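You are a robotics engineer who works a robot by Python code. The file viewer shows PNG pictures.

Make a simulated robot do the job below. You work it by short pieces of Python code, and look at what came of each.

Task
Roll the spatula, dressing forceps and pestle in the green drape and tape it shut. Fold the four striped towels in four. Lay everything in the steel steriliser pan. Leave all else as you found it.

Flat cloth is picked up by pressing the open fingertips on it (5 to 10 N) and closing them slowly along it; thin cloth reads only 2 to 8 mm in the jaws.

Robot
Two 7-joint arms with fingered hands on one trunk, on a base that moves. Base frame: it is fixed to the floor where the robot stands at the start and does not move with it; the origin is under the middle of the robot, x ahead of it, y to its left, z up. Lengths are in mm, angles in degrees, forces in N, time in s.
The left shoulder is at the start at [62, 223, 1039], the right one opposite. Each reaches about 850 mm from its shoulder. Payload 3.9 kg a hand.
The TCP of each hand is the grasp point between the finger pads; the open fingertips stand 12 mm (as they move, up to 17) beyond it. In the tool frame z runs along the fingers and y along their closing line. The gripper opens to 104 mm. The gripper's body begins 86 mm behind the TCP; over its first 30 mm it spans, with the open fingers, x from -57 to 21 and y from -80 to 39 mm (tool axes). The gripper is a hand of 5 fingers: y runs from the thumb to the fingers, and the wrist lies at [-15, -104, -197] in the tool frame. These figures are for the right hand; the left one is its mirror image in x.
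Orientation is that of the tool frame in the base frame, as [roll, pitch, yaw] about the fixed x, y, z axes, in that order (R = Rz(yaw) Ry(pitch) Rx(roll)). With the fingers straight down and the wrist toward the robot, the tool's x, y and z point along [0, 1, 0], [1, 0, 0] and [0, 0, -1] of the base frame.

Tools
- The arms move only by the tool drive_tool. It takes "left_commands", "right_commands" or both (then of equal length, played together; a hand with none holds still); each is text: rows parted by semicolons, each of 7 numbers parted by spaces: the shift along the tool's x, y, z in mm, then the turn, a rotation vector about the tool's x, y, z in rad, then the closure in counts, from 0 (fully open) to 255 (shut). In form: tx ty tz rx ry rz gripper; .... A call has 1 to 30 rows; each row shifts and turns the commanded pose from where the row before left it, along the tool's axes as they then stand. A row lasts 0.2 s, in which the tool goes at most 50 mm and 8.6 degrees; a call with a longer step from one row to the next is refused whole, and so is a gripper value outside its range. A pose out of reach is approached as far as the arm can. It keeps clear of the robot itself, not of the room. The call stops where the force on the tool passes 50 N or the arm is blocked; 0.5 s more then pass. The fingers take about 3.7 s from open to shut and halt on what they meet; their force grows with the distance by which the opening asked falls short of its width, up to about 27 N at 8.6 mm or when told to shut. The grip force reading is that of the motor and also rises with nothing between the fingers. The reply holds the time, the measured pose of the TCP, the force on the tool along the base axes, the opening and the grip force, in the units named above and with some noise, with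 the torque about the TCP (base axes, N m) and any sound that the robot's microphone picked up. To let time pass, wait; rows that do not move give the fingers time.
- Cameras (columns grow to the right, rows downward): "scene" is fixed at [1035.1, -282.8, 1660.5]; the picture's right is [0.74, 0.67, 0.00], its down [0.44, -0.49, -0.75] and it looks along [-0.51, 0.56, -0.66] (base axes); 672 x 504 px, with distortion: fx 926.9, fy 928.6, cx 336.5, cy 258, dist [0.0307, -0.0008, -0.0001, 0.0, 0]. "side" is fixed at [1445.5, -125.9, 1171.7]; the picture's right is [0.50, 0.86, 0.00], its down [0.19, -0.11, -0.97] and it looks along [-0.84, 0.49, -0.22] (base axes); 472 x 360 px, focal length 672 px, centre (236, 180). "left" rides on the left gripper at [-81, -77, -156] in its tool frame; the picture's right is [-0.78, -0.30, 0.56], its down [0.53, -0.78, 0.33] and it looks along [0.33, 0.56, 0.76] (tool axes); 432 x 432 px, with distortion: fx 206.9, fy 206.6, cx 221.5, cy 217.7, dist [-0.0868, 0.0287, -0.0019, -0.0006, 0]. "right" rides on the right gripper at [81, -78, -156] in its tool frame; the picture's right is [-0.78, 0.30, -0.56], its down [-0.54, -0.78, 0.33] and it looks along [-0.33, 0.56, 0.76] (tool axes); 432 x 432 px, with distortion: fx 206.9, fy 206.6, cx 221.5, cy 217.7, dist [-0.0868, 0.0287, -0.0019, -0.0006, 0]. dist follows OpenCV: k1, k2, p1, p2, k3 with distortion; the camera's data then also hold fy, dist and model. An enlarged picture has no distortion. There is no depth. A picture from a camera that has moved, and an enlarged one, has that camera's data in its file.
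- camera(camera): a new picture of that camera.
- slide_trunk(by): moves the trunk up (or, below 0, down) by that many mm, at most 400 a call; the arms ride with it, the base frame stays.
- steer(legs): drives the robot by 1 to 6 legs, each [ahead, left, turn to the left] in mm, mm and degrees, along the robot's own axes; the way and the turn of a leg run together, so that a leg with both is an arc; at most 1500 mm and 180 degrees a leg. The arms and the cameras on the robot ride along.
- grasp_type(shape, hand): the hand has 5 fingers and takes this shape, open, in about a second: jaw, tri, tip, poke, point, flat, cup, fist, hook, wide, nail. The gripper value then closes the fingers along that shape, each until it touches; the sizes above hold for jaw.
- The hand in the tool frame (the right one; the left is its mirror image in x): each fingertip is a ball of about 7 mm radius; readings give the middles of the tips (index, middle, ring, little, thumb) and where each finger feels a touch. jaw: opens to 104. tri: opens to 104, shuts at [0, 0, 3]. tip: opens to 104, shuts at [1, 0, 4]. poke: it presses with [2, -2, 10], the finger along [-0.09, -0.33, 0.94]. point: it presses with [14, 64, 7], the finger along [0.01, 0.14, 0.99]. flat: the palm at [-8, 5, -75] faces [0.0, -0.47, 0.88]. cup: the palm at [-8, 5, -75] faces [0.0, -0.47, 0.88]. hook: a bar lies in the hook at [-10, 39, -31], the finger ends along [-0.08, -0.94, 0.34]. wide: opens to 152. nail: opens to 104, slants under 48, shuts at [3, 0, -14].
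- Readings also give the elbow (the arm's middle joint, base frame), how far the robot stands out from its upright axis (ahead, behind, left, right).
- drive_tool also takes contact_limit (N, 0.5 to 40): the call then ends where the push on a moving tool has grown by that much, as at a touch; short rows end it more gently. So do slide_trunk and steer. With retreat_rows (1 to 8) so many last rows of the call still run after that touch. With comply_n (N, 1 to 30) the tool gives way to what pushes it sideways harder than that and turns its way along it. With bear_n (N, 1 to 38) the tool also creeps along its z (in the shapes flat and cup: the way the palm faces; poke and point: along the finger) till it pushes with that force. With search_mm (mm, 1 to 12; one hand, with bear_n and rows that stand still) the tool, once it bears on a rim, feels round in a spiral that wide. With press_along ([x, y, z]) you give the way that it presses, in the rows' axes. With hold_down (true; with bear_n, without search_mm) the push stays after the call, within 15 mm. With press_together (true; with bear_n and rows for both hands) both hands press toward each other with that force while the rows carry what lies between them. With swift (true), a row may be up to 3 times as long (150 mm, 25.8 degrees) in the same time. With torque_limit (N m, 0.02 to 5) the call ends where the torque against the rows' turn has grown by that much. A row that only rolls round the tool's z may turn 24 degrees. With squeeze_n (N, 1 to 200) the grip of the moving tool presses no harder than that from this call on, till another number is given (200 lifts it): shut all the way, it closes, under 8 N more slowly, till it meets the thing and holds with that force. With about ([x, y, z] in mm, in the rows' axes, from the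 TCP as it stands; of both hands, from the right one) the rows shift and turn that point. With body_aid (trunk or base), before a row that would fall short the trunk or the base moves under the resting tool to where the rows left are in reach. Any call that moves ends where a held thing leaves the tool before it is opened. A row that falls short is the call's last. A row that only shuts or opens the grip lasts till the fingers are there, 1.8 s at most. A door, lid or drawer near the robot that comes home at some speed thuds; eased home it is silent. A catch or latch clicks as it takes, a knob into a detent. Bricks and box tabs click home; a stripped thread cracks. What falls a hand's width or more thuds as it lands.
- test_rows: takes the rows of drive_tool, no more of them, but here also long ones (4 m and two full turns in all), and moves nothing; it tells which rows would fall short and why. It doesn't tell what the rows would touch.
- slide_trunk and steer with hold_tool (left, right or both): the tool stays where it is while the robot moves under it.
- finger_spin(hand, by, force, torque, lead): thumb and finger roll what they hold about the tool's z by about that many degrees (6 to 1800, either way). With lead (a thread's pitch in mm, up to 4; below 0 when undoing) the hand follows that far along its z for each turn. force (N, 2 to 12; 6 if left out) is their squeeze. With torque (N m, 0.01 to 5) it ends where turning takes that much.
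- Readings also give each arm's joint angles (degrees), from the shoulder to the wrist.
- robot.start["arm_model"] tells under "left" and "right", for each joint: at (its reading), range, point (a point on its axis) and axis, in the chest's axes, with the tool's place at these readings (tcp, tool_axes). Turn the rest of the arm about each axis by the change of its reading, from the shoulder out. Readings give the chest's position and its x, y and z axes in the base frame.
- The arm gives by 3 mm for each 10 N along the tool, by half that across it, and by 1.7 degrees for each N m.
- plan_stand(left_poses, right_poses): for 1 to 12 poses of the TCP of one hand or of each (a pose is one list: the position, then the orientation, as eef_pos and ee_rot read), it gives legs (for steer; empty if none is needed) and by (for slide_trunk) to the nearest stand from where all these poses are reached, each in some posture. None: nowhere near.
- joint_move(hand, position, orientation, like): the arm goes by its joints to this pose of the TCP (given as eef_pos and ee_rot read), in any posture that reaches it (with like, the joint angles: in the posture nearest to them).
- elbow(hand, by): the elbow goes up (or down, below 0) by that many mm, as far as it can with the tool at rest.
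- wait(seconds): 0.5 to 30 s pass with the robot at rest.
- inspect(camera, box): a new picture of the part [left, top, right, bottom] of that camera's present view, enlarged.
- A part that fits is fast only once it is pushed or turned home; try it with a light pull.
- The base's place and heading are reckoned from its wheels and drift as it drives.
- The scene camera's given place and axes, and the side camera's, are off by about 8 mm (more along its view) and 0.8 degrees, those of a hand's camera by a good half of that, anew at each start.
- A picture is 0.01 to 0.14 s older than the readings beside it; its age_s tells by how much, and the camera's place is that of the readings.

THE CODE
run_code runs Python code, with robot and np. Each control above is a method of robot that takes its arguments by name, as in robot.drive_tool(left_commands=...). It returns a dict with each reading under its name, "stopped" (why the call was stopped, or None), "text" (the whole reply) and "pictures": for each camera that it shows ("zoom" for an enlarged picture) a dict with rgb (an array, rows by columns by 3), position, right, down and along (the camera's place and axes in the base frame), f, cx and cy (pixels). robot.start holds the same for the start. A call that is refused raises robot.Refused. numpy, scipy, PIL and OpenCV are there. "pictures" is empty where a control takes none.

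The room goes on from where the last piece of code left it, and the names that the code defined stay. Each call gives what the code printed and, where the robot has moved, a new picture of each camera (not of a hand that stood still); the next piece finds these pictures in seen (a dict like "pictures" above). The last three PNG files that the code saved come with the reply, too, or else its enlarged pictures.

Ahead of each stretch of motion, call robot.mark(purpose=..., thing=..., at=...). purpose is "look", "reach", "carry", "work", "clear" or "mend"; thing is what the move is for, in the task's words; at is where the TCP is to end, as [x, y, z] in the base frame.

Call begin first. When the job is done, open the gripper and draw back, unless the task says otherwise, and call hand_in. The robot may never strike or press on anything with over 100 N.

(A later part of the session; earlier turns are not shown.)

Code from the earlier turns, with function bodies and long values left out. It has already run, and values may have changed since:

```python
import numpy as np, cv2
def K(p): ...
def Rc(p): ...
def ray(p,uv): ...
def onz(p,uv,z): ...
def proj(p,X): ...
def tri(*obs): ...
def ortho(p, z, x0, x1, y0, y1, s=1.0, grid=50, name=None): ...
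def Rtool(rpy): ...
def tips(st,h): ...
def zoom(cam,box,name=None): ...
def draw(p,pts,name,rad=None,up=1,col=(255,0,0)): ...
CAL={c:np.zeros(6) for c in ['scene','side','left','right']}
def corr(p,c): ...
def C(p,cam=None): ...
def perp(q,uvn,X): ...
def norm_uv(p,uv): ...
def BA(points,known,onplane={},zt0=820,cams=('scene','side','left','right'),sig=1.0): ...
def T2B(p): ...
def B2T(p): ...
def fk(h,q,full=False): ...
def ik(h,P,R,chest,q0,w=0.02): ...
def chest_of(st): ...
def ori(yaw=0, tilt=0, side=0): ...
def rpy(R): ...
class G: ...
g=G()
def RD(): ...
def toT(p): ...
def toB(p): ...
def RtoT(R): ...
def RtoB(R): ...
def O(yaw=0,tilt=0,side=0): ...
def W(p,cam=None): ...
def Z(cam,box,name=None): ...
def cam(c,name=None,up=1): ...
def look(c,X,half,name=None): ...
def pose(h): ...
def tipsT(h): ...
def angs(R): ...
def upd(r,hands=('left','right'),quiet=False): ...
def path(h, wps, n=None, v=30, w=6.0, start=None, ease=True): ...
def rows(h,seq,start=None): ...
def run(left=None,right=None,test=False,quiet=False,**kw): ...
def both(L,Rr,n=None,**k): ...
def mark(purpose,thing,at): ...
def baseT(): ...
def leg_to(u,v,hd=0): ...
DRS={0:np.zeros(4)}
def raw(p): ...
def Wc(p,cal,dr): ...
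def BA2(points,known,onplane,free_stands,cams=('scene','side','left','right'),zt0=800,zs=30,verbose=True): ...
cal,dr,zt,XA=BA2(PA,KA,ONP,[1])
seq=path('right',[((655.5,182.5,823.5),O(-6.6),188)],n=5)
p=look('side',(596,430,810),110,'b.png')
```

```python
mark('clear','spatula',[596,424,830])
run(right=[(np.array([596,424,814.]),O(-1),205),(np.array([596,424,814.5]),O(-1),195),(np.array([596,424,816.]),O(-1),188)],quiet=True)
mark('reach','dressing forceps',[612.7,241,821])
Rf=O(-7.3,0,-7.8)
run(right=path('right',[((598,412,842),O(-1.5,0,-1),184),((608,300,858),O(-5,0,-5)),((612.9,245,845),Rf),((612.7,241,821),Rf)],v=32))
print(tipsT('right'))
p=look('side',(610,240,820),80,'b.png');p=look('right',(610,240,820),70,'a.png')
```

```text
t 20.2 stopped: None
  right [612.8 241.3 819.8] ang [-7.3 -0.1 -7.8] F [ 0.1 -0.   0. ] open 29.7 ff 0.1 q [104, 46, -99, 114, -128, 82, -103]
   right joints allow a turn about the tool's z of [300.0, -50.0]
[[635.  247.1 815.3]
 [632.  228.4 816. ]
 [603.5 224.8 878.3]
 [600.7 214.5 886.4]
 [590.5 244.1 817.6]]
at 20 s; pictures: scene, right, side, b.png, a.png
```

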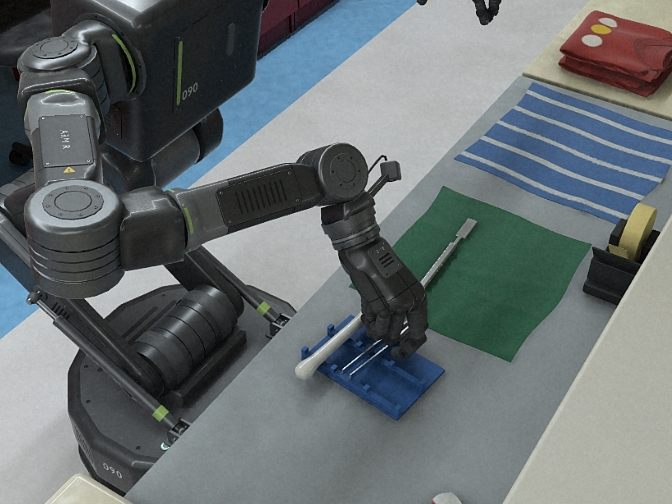

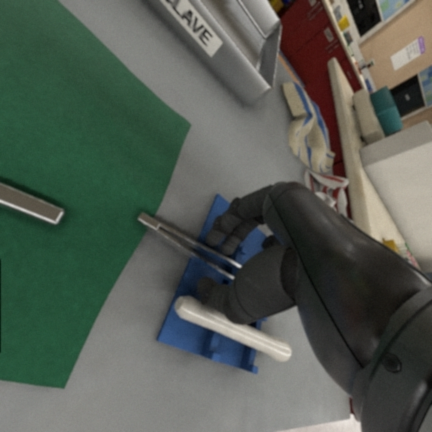

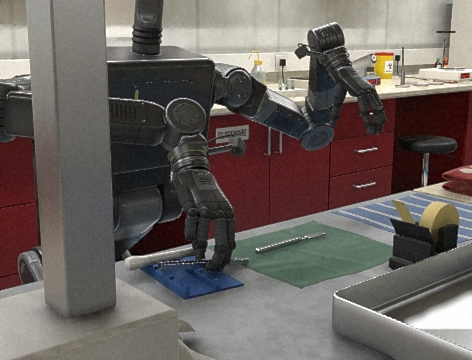

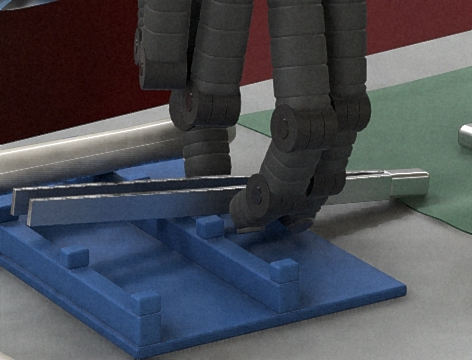

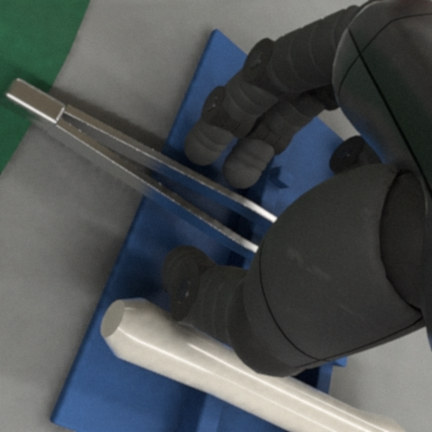

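```python
p=look('scene',(596,440,805),130); ortho(p,809,540,680,330,550,4,20,'a.png')
r=run(right=[(np.array([612.7,241,820.5]),Rf,255)],squeeze_n=8,quiet=True)
mark('carry','dressing forceps',[615,449,821])
run(right=path('right',[((612.7,245,850),O(-6.5,0,-6),255)],n=4))
p=look('side',(612,240,835),100,'b.png')
```

```text
t 22.2 stopped: None
  right [612.6 244.9 849.8] ang [-6.6  0.3 -6.1] F [ 0.3 -0.2 -0.8] open 8.7 ff 8.2 q [107, 47, -96, 115, -124, 82, -104]
   right_touch [[8.2, 4.1, 3.4], [-9.2, 6.2, 4.1], None, None, [-0.3, -9.9, 2.8]]
   right joints allow a turn about the tool's z of [300.0, -50.0]
at 22 s; pictures: scene, right, side, a.png, b.png
```

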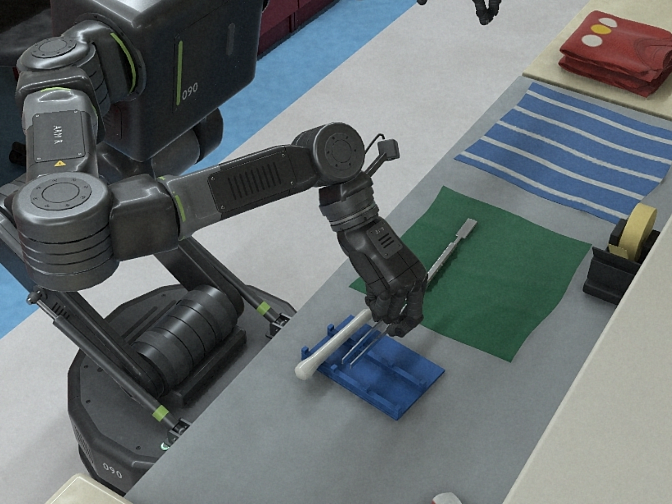

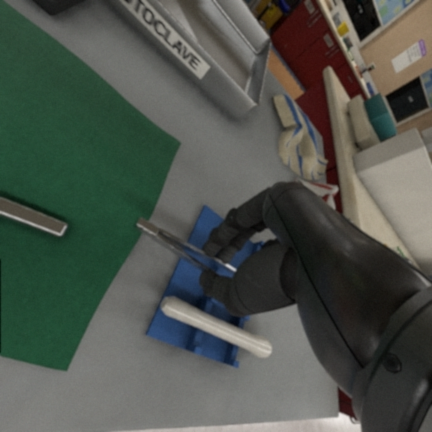

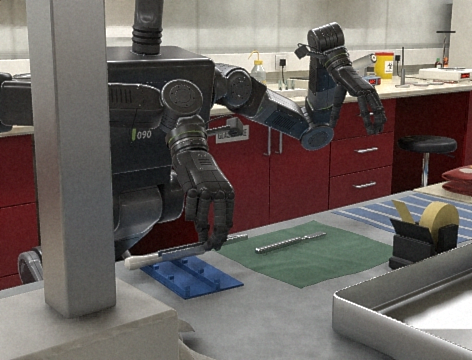

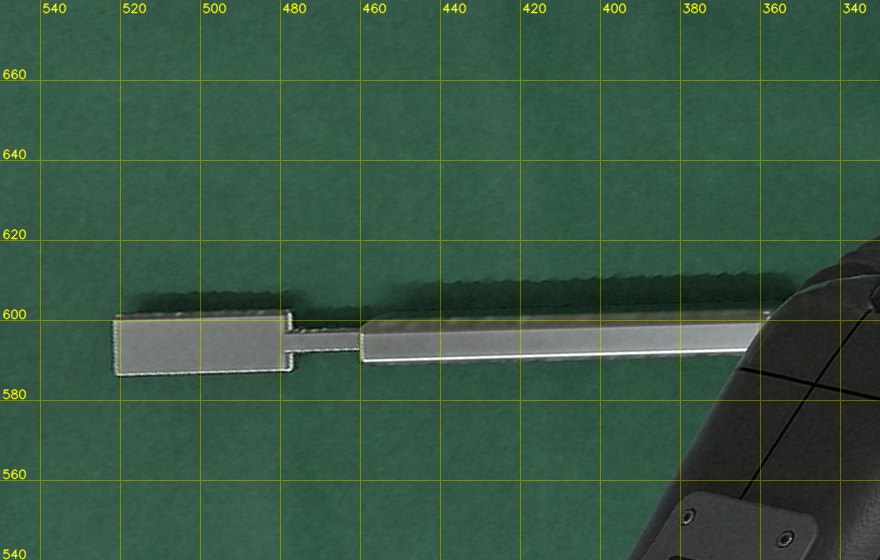

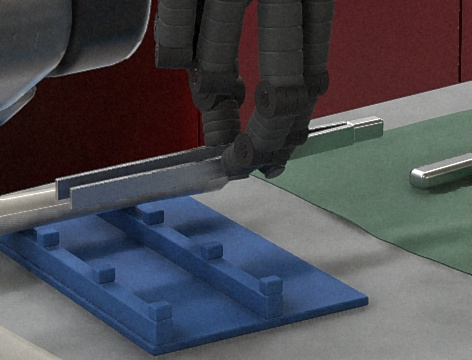

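```python
pb=p; pa=look('scene',(612,240,845),100,'a.png'); pr=look('right',(612,250,845),80,'c.png')
```

```text
at 22 s; pictures: a.png, c.png
```

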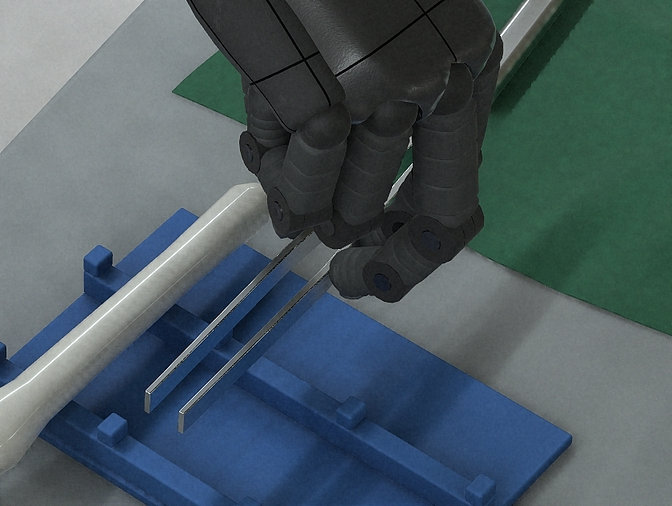

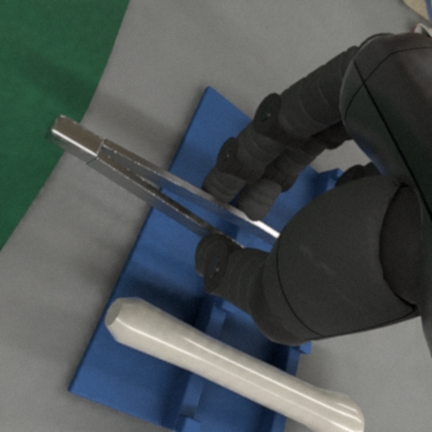

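```python
a1=tri((pa,(147,393)),(pb,(56,178)));a2=tri((pa,(181,412)),(pb,(71,188)));e=tri((pb,(378,118)),(pr,(57,122)))
print(a1,a2,e); m=(a1[0]+a2[0])/2; d=e[0]-m; print(d,np.degrees(np.arctan2(d[2],d[1])),np.degrees(np.arctan2(-d[0],d[1])))
```

```text
(array([596.5, 159.1, 849.3]), array([0.1, 0.1])) (array([607.9, 159. , 848.1]), array([0., 0.])) (array([613.3, 318.7, 847.4]), array([0.1, 0.1]))
[ 11.1 159.7  -1.3] -0.47454179540672015 -3.9685682814150014
at 22 s; pictures: none, as the robot has not moved
```

```python
Rp=O(-3.6,0,-5.6)
run(right=path('right',[((615,340,858),O(-5,0,-5.6)),((618,436,842),Rp),((618,446,821.5),Rp)],v=32))
mark('clear','dressing forceps',[618,446,840])
P=np.array([618,446,821.5])
run(right=[(P,Rp,205),(P,Rp,192),(P+[0,0,1.5],Rp,186)],quiet=True)
mark('reach','pestle',[559.5,192,828])
Rq=O(-7.1)
run(right=path('right',[((616,434,846),O(-4,0,-5),180),((580,280,868),O(-6,0,-2),172),((560.8,194,852),Rq,170),((560.8,192,827.5),Rq)],v=32))
print(tipsT('right'))
p=look('scene',(605,440,805),130); ortho(p,809,540,680,330,550,4,20,'a.png')
p=look('side',(560,200,820),80,'b.png');p=look('right',(560,200,820),70,'c.png')
```

```text
t 24.6 stopped: None
  right [617.6 446.2 822.7] ang [-3.7 -0.1 -5.4] F [ 0.3 -0.2  0.4] open 7.1 ff 7.9 q [104, 14, -97, 98, -125, 87, -92]
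   right_touch [[8.3, 4.1, 4.2], [-9.1, 6.2, 4.5], None, None, [-0.2, -11.1, 4.3]]
   right joints allow a turn about the tool's z of [110.0, -60.0]
t 29.5 stopped: None
  right [561.3 190.6 828.3] ang [-6.8  0.4 -0.3] F [ 0.1 -0.   0.1] open 33.9 ff 0.2 q [103, 64, -96, 126, -127, 75, -105]
   right joints allow a turn about the tool's z of [300.0, -40.0]
[[585.8 195.9 825. ]
 [585.7 179.4 824.5]
 [551.  167.3 883.4]
 [549.  155.9 890.3]
 [536.7 193.3 825.7]]
at 30 s; pictures: scene, right, side, a.png, b.png, c.png
```

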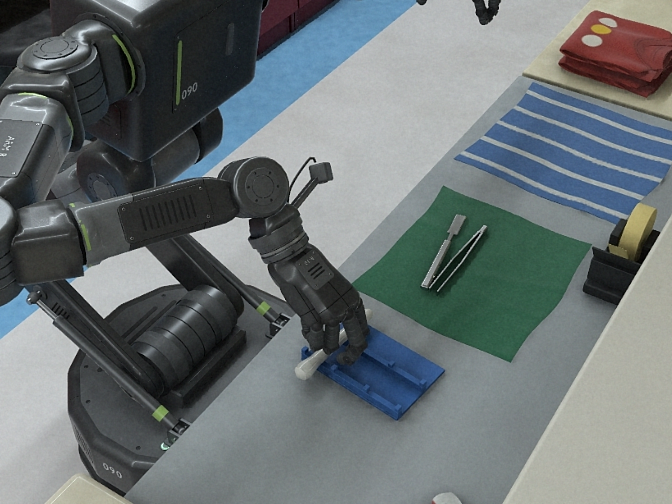

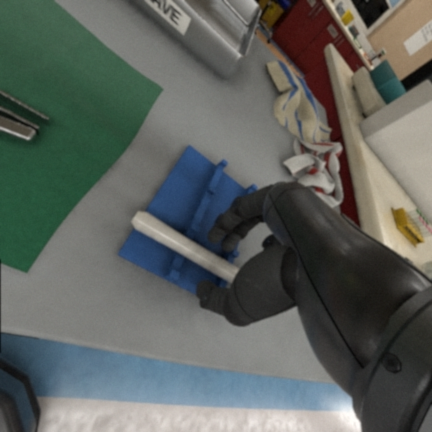

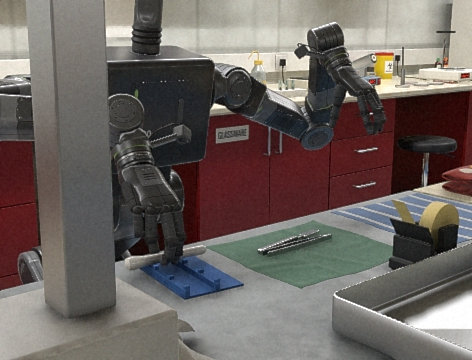

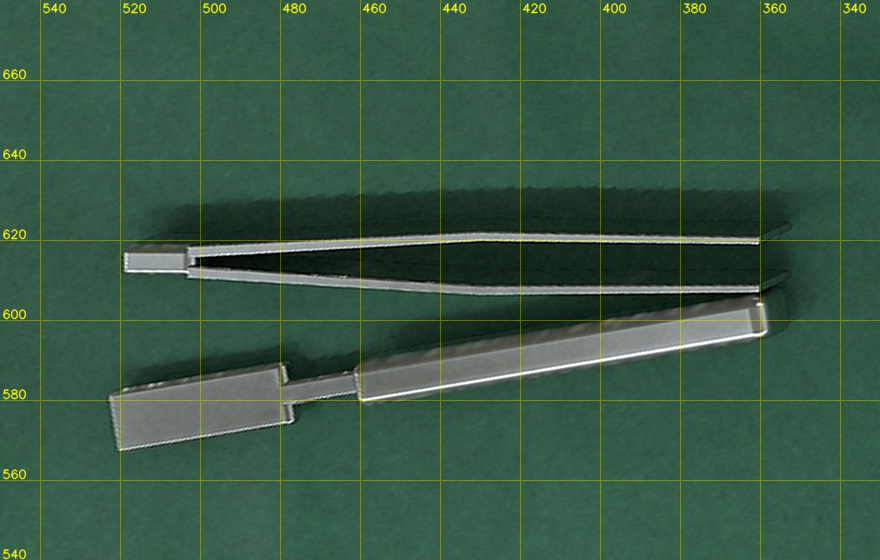

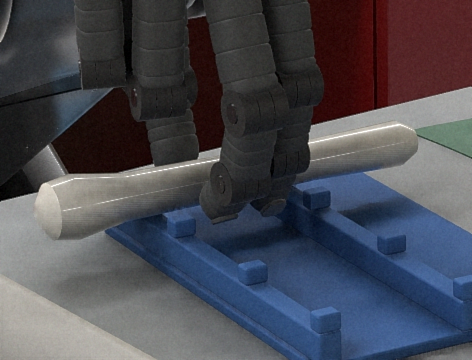

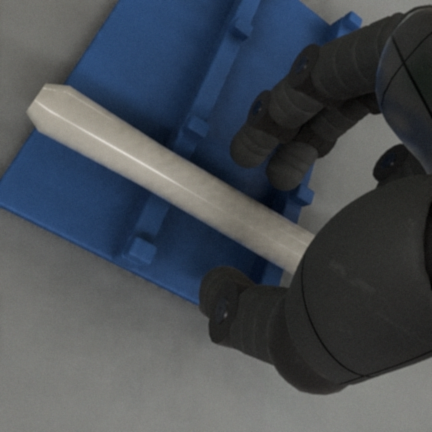

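```python
P=np.array([560.6,191.5,826.3])
run(right=[(P,Rq,190),(P,Rq,255)],squeeze_n=10)
mark('carry','pestle',[608,432,824])
run(right=path('right',[((563,196,852),O(-6.5)),((590,330,866),O(0)),((607,425,850),O(4)),((608,432,832),O(4))],v=30))
p=look('side',(605,440,815),110,'b.png');pr=look('right',(605,455,820),90,'c.png');pa=look('scene',(605,440,815),110,'a.png')
```

```text
t 31.4 stopped: None
  right [560.4 191.5 826.4] ang [-7.3 -0.   0. ] F [ 0.4 -0.3  0.1] open 12.6 ff 10.4 q [102, 64, -96, 126, -127, 75, -104]
   right_touch [[9.0, 7.1, 4.3], [-9.3, 6.1, 4.9], None, None, [-0.5, -9.3, 2.8]]
   right joints allow a turn about the tool's z of [300.0, -40.0]
t 34.8 stopped: None
  right [607.8 432.4 832.6] ang [ 4.  -0.   0.1] F [ 0.3 -0.2 -0.5] open 12.6 ff 10.0 q [104, 22, -95, 106, -125, 80, -96]
   right_touch [[9.2, 7.0, 4.1], [-9.1, 6.1, 3.9], None, None, [-0.5, -9.2, 3.4]]
   right joints allow a turn about the tool's z of [300.0, -50.0]
at 35 s; pictures: scene, right, side, b.png, c.png, a.png
```

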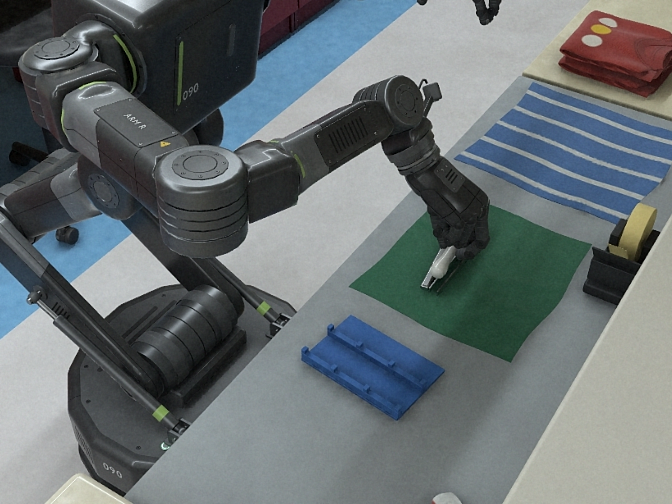

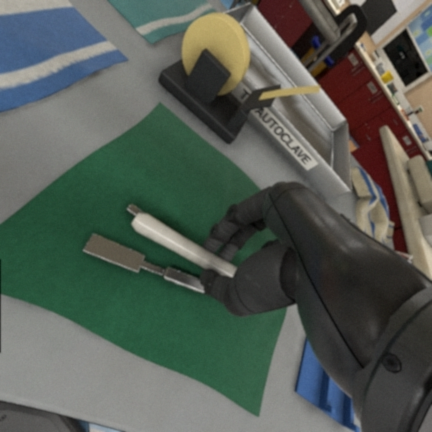

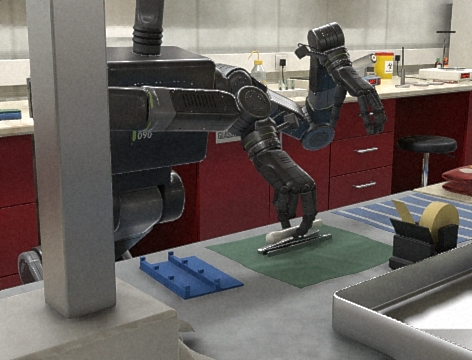

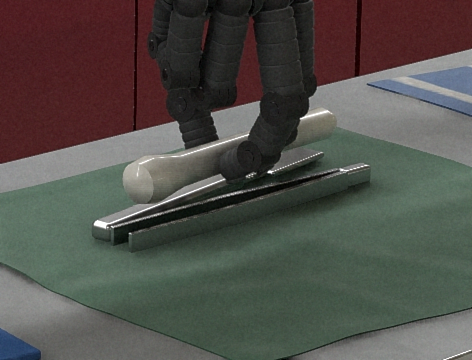

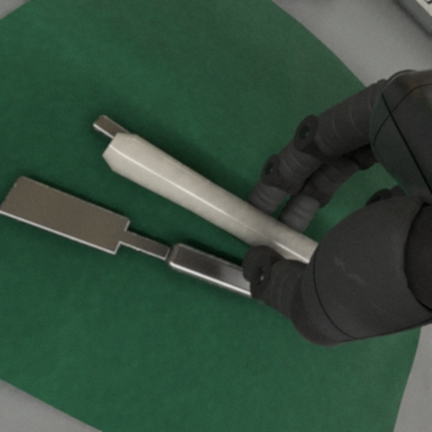

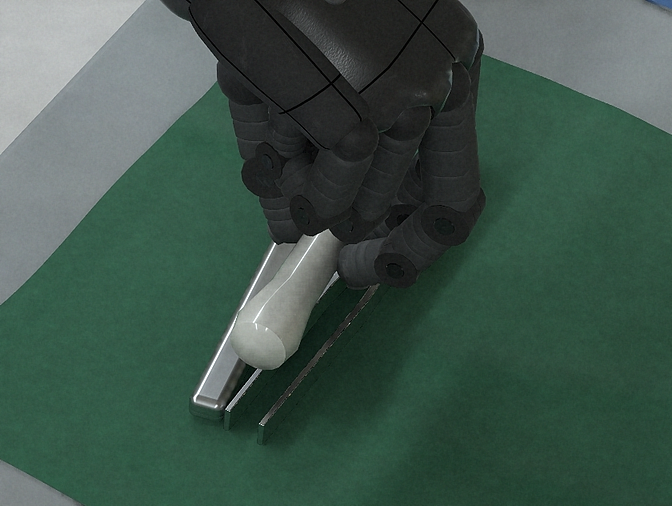

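```python
Rq=O(4)
run(right=path('right',[((608,432,823),Rq)],n=3,ease=False),contact_limit=1.5)
P=pose('right')[0]+[0,0,1]
mark('clear','pestle',[590,420,860])
run(right=[(P,Rq,208),(P+[0,0,.5],Rq,198),(P+[0,0,2],Rq,190)]+path('right',[((606,430,848),Rq,184),((565,385,868),O(8),175)],start=(P+[0,0,2],Rq,190),n=7))
p=look('side',(605,440,815),110,'b.png');pa=look('scene',(605,440,815),150,'a.png')
```

```text
t 36.0 stopped: None
  right [608.3 432.  823.5] ang [3.9 0.1 0.1] F [0.1 0.2 0.1] open 12.6 ff 9.8 q [103, 22, -96, 105, -126, 79, -96]
   right_touch [[9.6, 7.1, 3.7], [-8.6, 7.0, 3.3], None, None, [0.9, -9.2, 2.9]]
   right joints allow a turn about the tool's z of [300.0, -50.0]
t 38.9 stopped: None
  right [565.5 384.6 867.9] ang [ 8.3 -0.2  0.2] F [0.3 0.4 0.3] open 33.7 ff 0.1 q [107, 34, -92, 119, -120, 81, -100]
   right joints allow a turn about the tool's z of [310.0, -50.0]
at 39 s; pictures: scene, right, side, b.png, a.png
```

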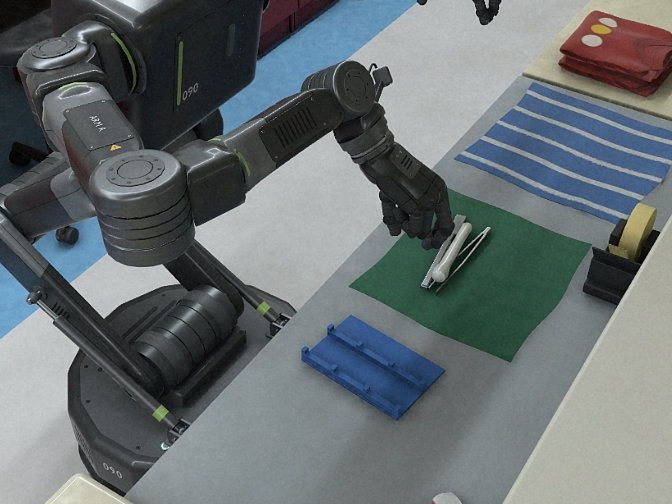

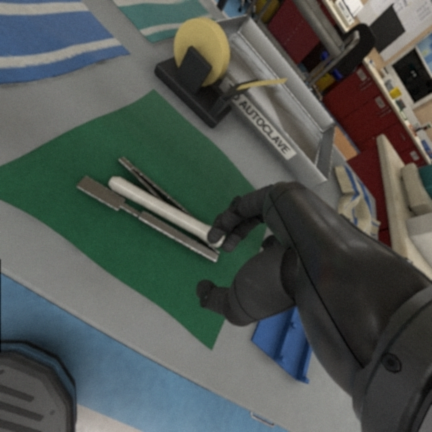

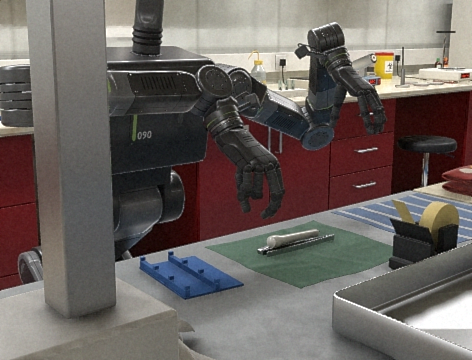

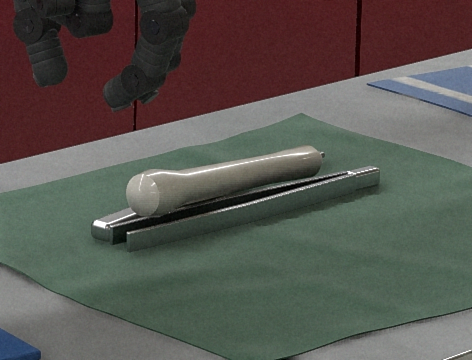

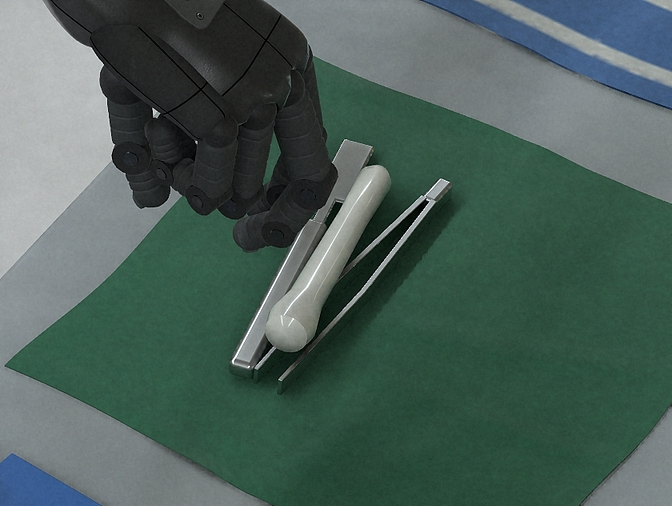

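```python
pr=cam('right'); ortho(pr,801.5,470,680,280,620,3,20,'a.png')
L=[((500,620,900),O(-5),140),((541,549,845),O(-8),170)]
Rr=[((545,350,856),O(8),170),((538,338,845),O(8),170)]
run(**both(L,Rr),test=True)
ch=chest_of(g.st)
for P,R in [((541,549,812),O(-8)),((615,549,840),O(-8,-30))]:
    for q0 in [g.st['left_joint angles'],[100,35,95,120,125,-80,95]]:
        q,e,el=ik('left',toB(P),RtoB(R),ch,np.array(q0,float)); print(q.round(),e,toT(el))
```

```text
16 rows: every row is in reach
left fingertips at the last pose, as now bent (base frame): [[499.0, 620.0, 843.0], [499.0, 637.0, 842.0], [500.0, 654.0, 846.0], [497.0, 668.0, 865.0], [382.0, 623.0, 844.0]]
right fingertips at the last pose, as now bent (base frame): [[491.0, 432.0, 841.0], [496.0, 415.0, 841.0], [472.0, 391.0, 901.0], [473.0, 379.0, 906.0], [448.0, 410.0, 842.0]]
[ 96.  44. -91. 127.  49. -80.  79.] 0.015272438377292832 [ 383.6  876.  1018.9]
[ 94.  44. -89. 127.  48. -81.  78.] 0.016086989010177636 [ 382.8  876.  1011. ]
[-66. 147.  75.  90.  96. -72.  49.] 25.091057540324424 [ 412.8  826.  1100.4]
[107.  27. -95.  82.  91. -84.  47.] 0.006792702352214411 [ 432.9  796.8 1069.1]
at 39 s; pictures: scene, side, a.png
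```

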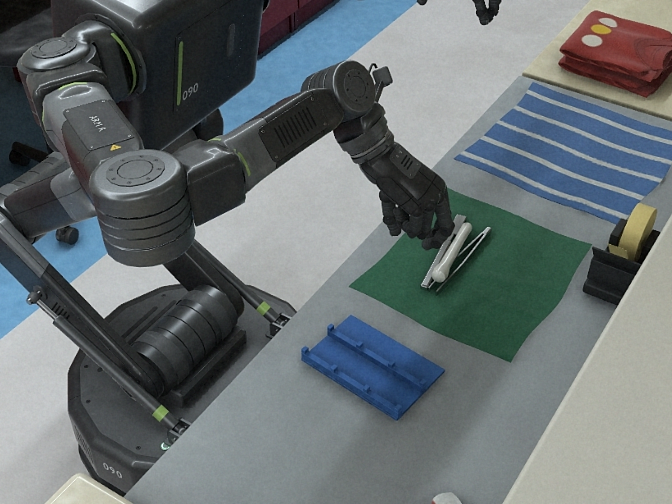

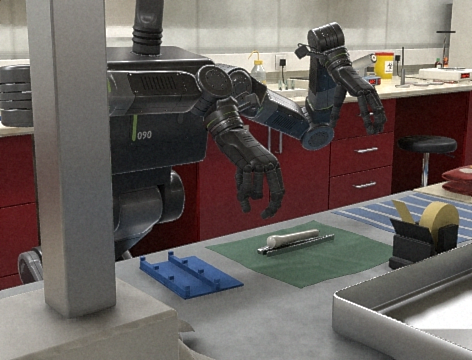

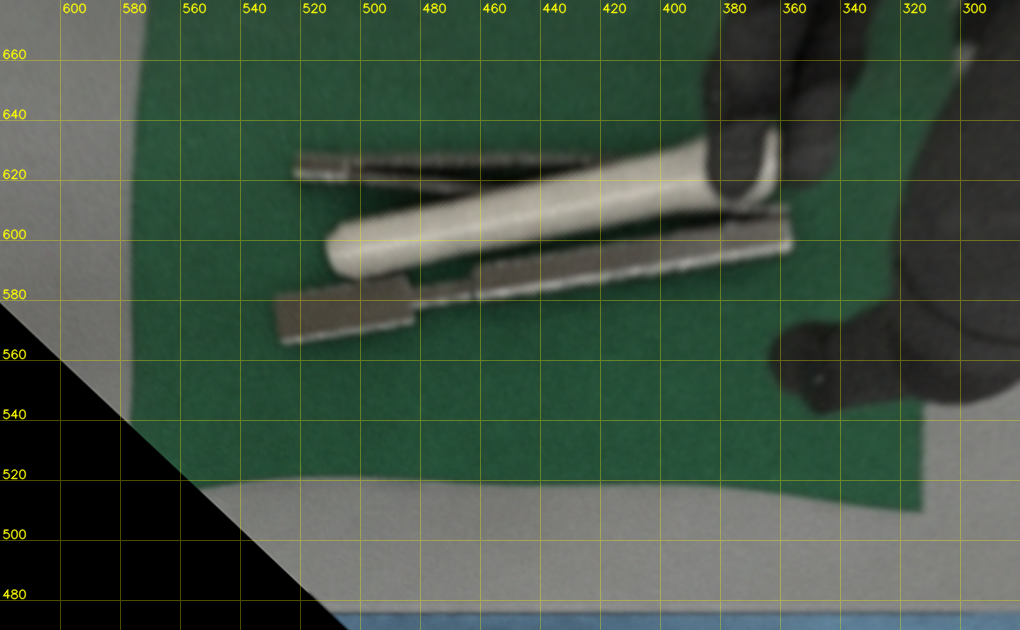

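```python
mark('reach','green drape',[544.5,337,812])
upd(robot.grasp_type(shape='tri',hand='left'),quiet=True)
L=[((505,630,900),O(-4),140),((547,553,850),O(-5),170),((549,551,822),O(-5),170)]
Rr=[((548,350,858),O(6),170),((544.5,338,840),O(5),170),((544.5,337,822),O(5),170)]
run(**both(L,Rr,v=34)); print(tipsT('left'),tipsT('right'))
p=look('scene',(549,551,820),70); draw(p,tipsT('left'),'a.png',7)
p=look('side',(549,551,820),70); draw(p,tipsT('left'),'b.png',7)
p=look('left',(549,551,810),70); draw(p,tipsT('left'),'c.png',7)
```

```text
t 44.2 stopped: None
  left [548.4 550.2 822.9] ang [-4.7 -0.  -0.1] F [0.1 0.3 0.5] open 33.2 ff 0.1 q [-50, 146, 53, 126, 56, -59, 99]
  right [544.9 337.2 821.9] ang [ 4.9 -0.1 -0.1] F [ 0.3 -0.  -0.2] open 35.6 ff 0.0 q [102, 42, -96, 126, -129, 80, -95]
   left joints allow a turn about the tool's z of [40.0, -20.0]
   right joints allow a turn about the tool's z of [300.0, -50.0]
[[572.4 539.8 818.8]
 [573.8 557.2 819. ]
 [542.9 575.5 876.8]
 [543.9 587.  884.8]
 [523.4 552.6 819.4]] [[568.1 348.4 818.7]
 [570.1 330.8 817.9]
 [539.5 311.8 878.5]
 [540.  299.8 882.8]
 [519.6 334.7 820. ]]
at 44 s; pictures: scene, right, left, side, a.png, b.png, c.png
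```

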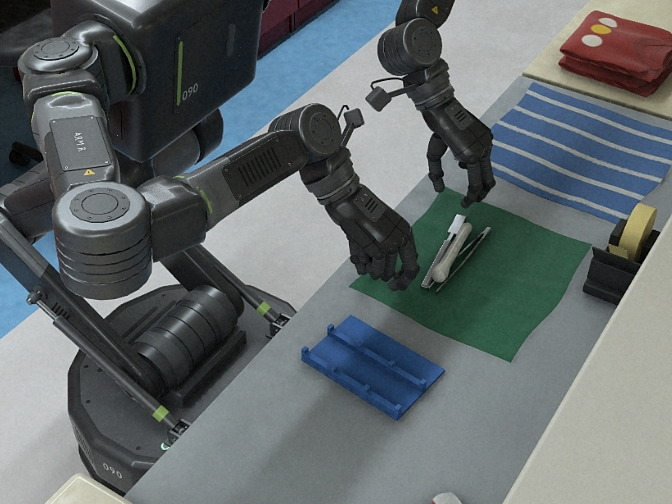

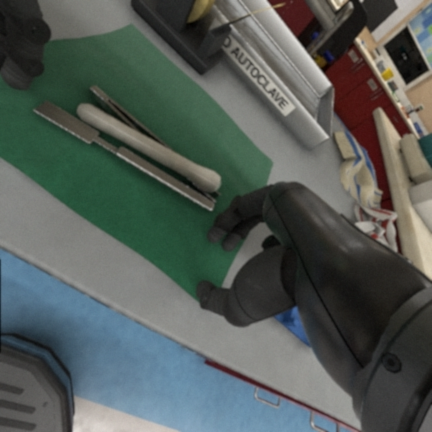

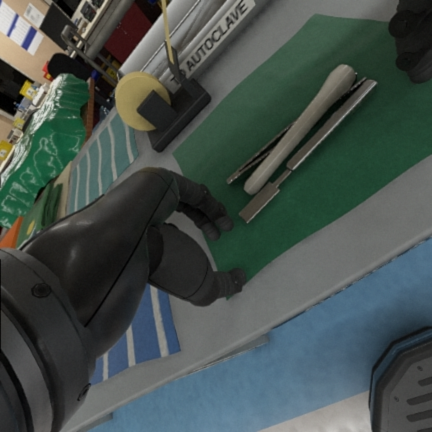

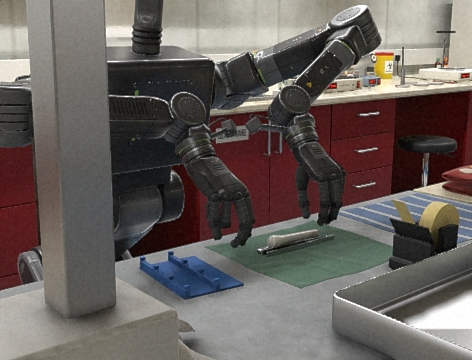

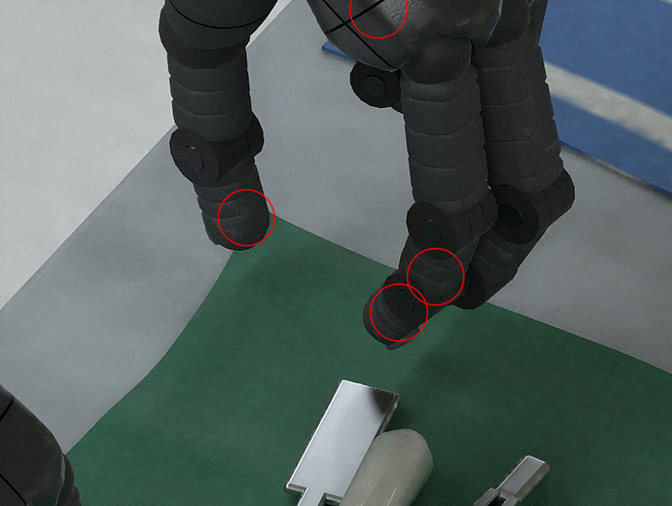

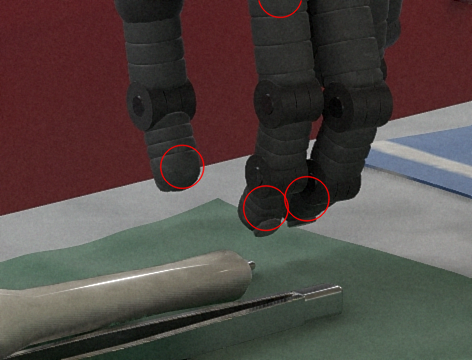

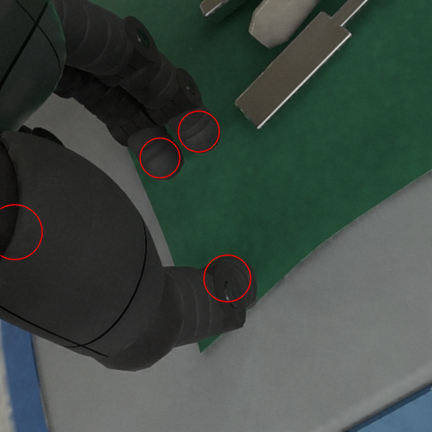

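```python
for tl in [0,-15,-30]:
    L=[((555,550,812),O(-5),255),((575,550,838),O(-5,tl/2)),((625,550,842),O(-5,tl)),((635,550,822),O(-5,tl))]
    Rr=[((555,337,812),O(5),255),((575,337,838),O(5,tl/2)),((625,337,842),O(5,tl)),((635,337,822),O(5,tl))]
    run(**both(L,Rr),test=True)
print(toT(g.st['left_elbow']))
```

```text
12 rows: every row is in reach
left fingertips at the last pose, as now bent (base frame): [[559.0, 635.0, 818.0], [557.0, 651.0, 818.0], [525.0, 665.0, 877.0], [523.0, 676.0, 884.0], [509.0, 639.0, 819.0]]
right fingertips at the last pose, as now bent (base frame): [[588.0, 446.0, 818.0], [592.0, 428.0, 818.0], [566.0, 405.0, 878.0], [567.0, 393.0, 883.0], [543.0, 425.0, 819.0]]
12 rows: left hand would fall short: row 11 (row 11: joint 1, 2 at its end (1 is at the shoulder); short by 15.0 mm and 1.0 degrees; another posture of the arm reaches the last pose; with body_aid the robot looks for a place from which the rows are in reach)
left fingertips at the last pose, as now bent (base frame): [[557.0, 634.0, 812.0], [555.0, 651.0, 813.0], [540.0, 666.0, 878.0], [540.0, 677.0, 885.0], [509.0, 639.0, 826.0]]
right fingertips at the last pose, as now bent (base frame): [[586.0, 445.0, 812.0], [590.0, 428.0, 812.0], [580.0, 408.0, 878.0], [583.0, 397.0, 883.0], [543.0, 425.0, 826.0]]
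14 rows: left hand would fall short: row 11, 12, 13, 14 (row 11: joint 1, 2 at its end (1 is at the shoulder); short by 11.0 mm and 3.0 degrees; another posture of the arm reaches the last pose; with body_aid the robot looks for a place from which the rows are in reach)
left fingertips at the last pose, as now bent (base frame): [[554.0, 634.0, 807.0], [552.0, 651.0, 807.0], [553.0, 667.0, 874.0], [555.0, 678.0, 880.0], [510.0, 639.0, 832.0]]
right fingertips at the last pose, as now bent (base frame): [[583.0, 444.0, 807.0], [587.0, 427.0, 807.0], [594.0, 412.0, 874.0], [598.0, 401.0, 879.0], [544.0, 425.0, 832.0]]
[ 385.1  833.9 1167. ]
at 44 s; pictures: scene, side
```

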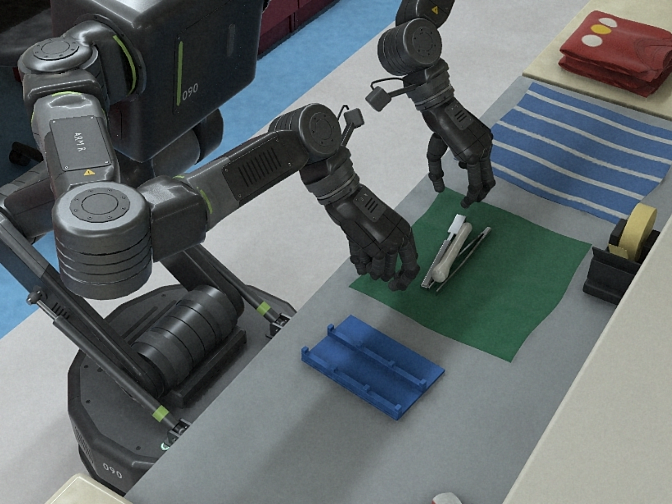

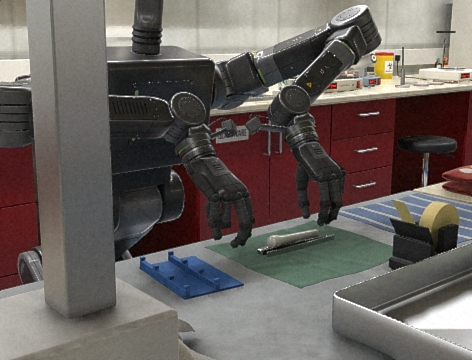

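```python
def pinch(hs,N=6,n=10,shift=0,settle=3,**kw):
    # hs: {hand:(P,R)} already (nearly) in touch; close along the cloth; shift: mm along tool y while closing
    seq={}
    for h in hs:
        P,R=pose(h); g0=g.grip[h]; sh=shift[h] if isinstance(shift,dict) else shift
        s=[(P,R,g0)]*settle
        for i in range(1,n+1): s.append((P+R[:,1]*sh*i/n,R,g0+(255-g0)*i/n))
        s+=[s[-1]]*2; seq[h]=s
    return run(**seq,bear_n=N,squeeze_n=200,**kw)
run(**both([((549,551,813.5),O(-5))],[((544.5,337,813.5),O(5))],n=3),quiet=True)
pinch(['left','right'],6,10,9)
p=look('scene',(555,445,810),170,'a.png')
p=look('right',(555,340,810),60,'b.png')
p=look('left',(555,551,810),60,'c.png')
```

```text
t 51.3 stopped: stopped in row 15 (right hand): the held thing left the tool; the commanded pose is now the measured one
  left [558.2 550.3 812.9] ang [-5.2 -0.  -0.1] F [0.4 0.2 1.8] open 0.0 ff 26.9 q [-52, 147, 52, 124, 55, -58, 98]
  right [553.8 336.7 812. ] ang [5.  0.3 0.2] F [-0.8 -1.6  6.9] open 0.0 ff 0.2 q [101, 42, -97, 125, -131, 78, -96]
   left_mean force [0.0, 1.04, 5.96]
   left_touch [[-12.1, 8.3, 12.5], None, None, None, None]
   right_mean force [0.39, -0.06, 3.75]
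   left joints allow a turn about the tool's z of [40.0, -10.0]
   right joints allow a turn about the tool's z of [300.0, -50.0]
   stopped in row 15 (right hand) the held thing left the tool; the commanded pose is now the measured one
at 53 s; pictures: scene, right, left, side, a.png, b.png, c.png
```

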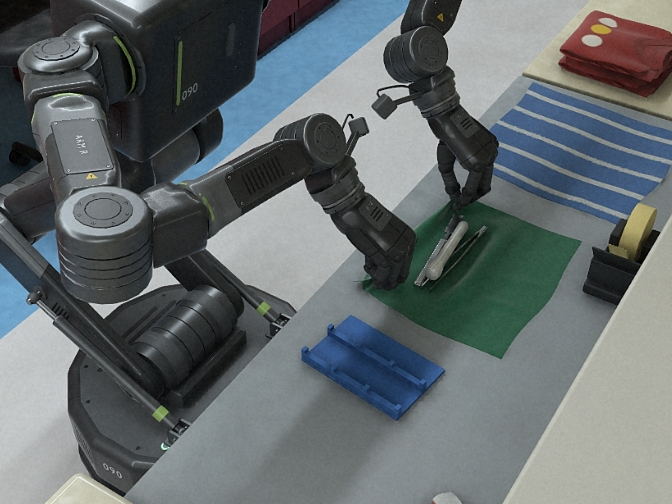

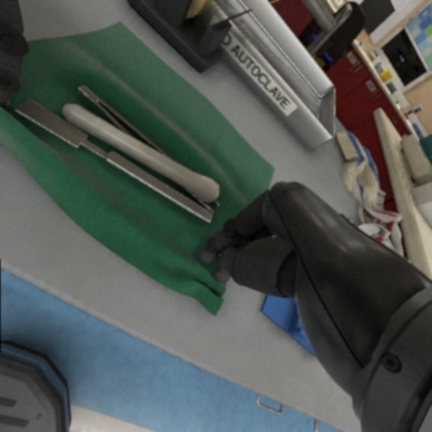

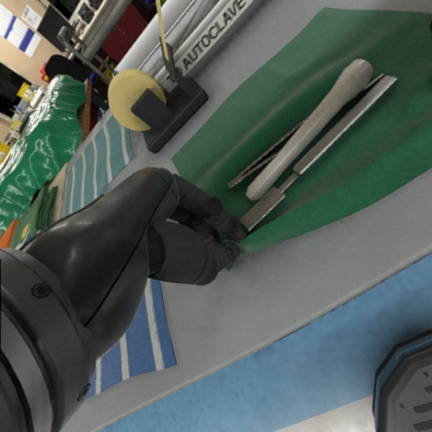

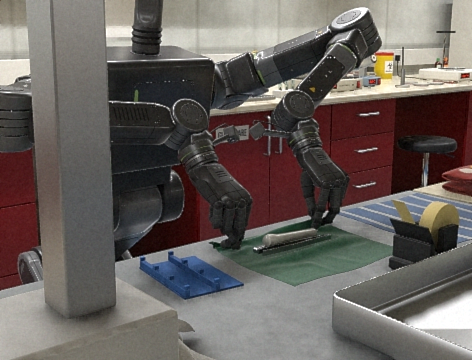

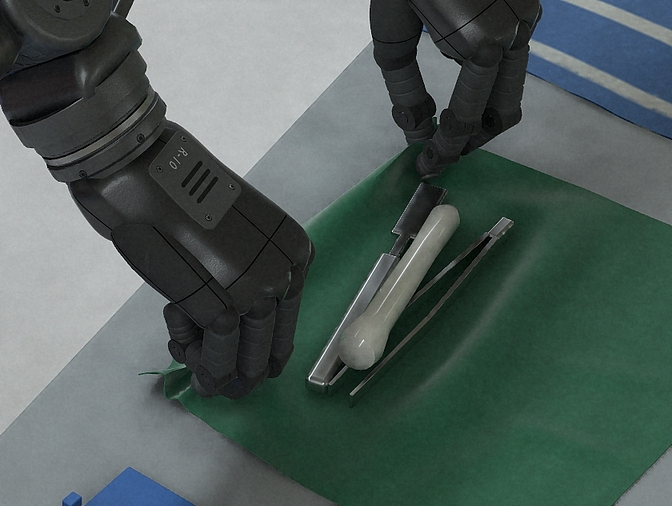

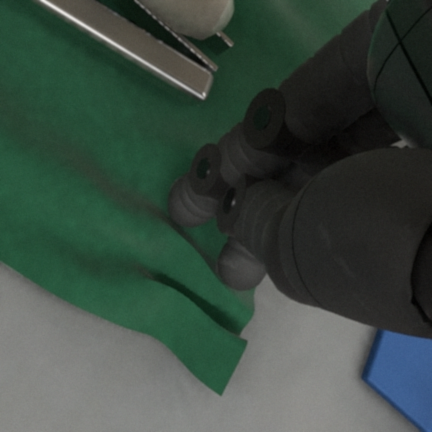

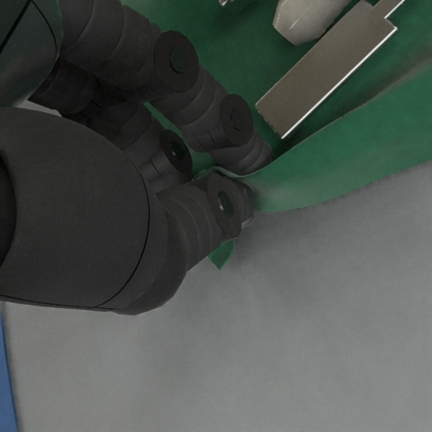

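```python
print(g.last['text'])
p=look('side',(555,340,815),60,'a.png')
p=look('side',(555,551,815),60,'b.png')
p=look('scene',(555,551,815),60,'c.png')
```

```text
t: 51.3
left_eef_pos: [457.8, 629.4, 812.9]
left_ee_rot: [180.0, 0.1, 93.9]
left_wrist_force: [0.4, 0.3, 1.8]
left_mean force: [0.0, 1.04, 5.96]
left_moment: [0.02, 0.08, 0.01]
left_opening: 0.0
left_finger_force: 26.9
left_shape: tri
left_fingertips: [[-14.6, 5.3, 2.6], [9.1, 1.1, 0.9], [25.0, -5.8, -65.1], [37.6, -5.5, -70.3], [-3.9, -2.4, 0.8]]
left_touch: [[-12.1, 8.3, 12.5], -, -, -, -]
left_joint angles: [-51.8, 146.8, 52.0, 123.7, 55.2, -57.5, 98.5]
left_elbow: [247.0, 880.0, 1160.0]
right_eef_pos: [487.2, 417.8, 812.0]
right_ee_rot: [179.7, -0.2, 104.1]
right_wrist_force: [-0.5, -1.7, 6.9]
right_mean force: [0.39, -0.06, 3.75]
right_moment: [0.04, -0.01, -0.01]
right_opening: 0.0
right_finger_force: 0.2
right_shape: tri
right_fingertips: [[10.9, 4.1, 3.2], [-10.5, -4.6, 0.4], [-25.0, -7.6, -56.5], [-36.3, -8.1, -62.6], [2.4, 10.8, -1.9]]
right_joint angles: [101.0, 41.7, -96.8, 124.7, -130.7, 78.4, -95.8]
right_elbow: [380.0, 75.0, 1040.0]
left joints allow a turn about the tool's z of: [40.0, -10.0]
right joints allow a turn about the tool's z of: [300.0, -50.0]
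trunk travel left (down, up): [-165.0, 226.0]
robot x, y, heading: [-4.2, 445.9, 9.7]
stands out: [530.0, 430.0, 460.0, 490.0]
chest position: [19.8, 447.9, 1046.3]
chest axes: [[0.9704, 0.1582, -0.1825], [-0.1609, 0.987, 0.0002], [0.1802, 0.0291, 0.9832]]
stopped in row 15 (right hand): the held thing left the tool; the commanded pose is now the measured one
at 56 s; pictures: a.png, b.png, c.png
```

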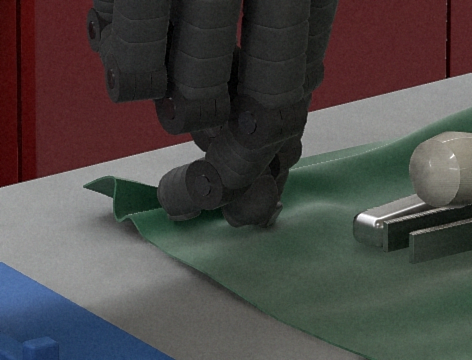

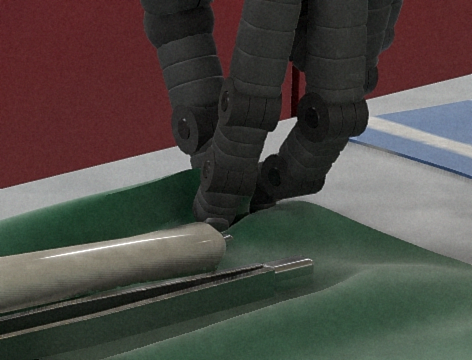

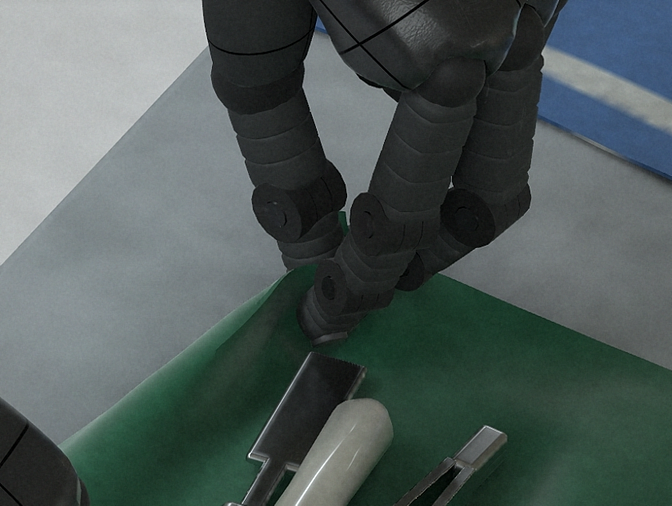

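```python
mark('mend','green drape',[530,342,812])
run(right=path('right',[((550,338,826),O(5),235),((535,340,848),O(5,2),190)],n=6),quiet=True)
upd(robot.grasp_type(shape='jaw',hand='right')); g.grip['right']=0
pr=look('right',(540,370,805),130,'b.png'); ortho(pr,802,460,660,280,500,4,20,'a.png')
p=look('scene',(555,445,810),170,'c.png')
```

```text
t 58.4 stopped: None
  left [558.5 550.1 813.2] ang [-5.2 -0.  -0.2] F [ 0.3 -0.6  2.7] open 0.0 ff 26.5 q [-52, 147, 52, 124, 55, -58, 98]
  right [535.2 340.7 844.9] ang [5.1 1.9 0.1] F [ 0.3  0.1 -0.1] open 95.8 ff 0.1 q [104, 42, -94, 130, -128, 83, -94]
   left_touch [[-11.8, 9.0, 12.0], None, None, None, None]
at 60 s; pictures: scene, right, side, b.png, a.png, c.png
```

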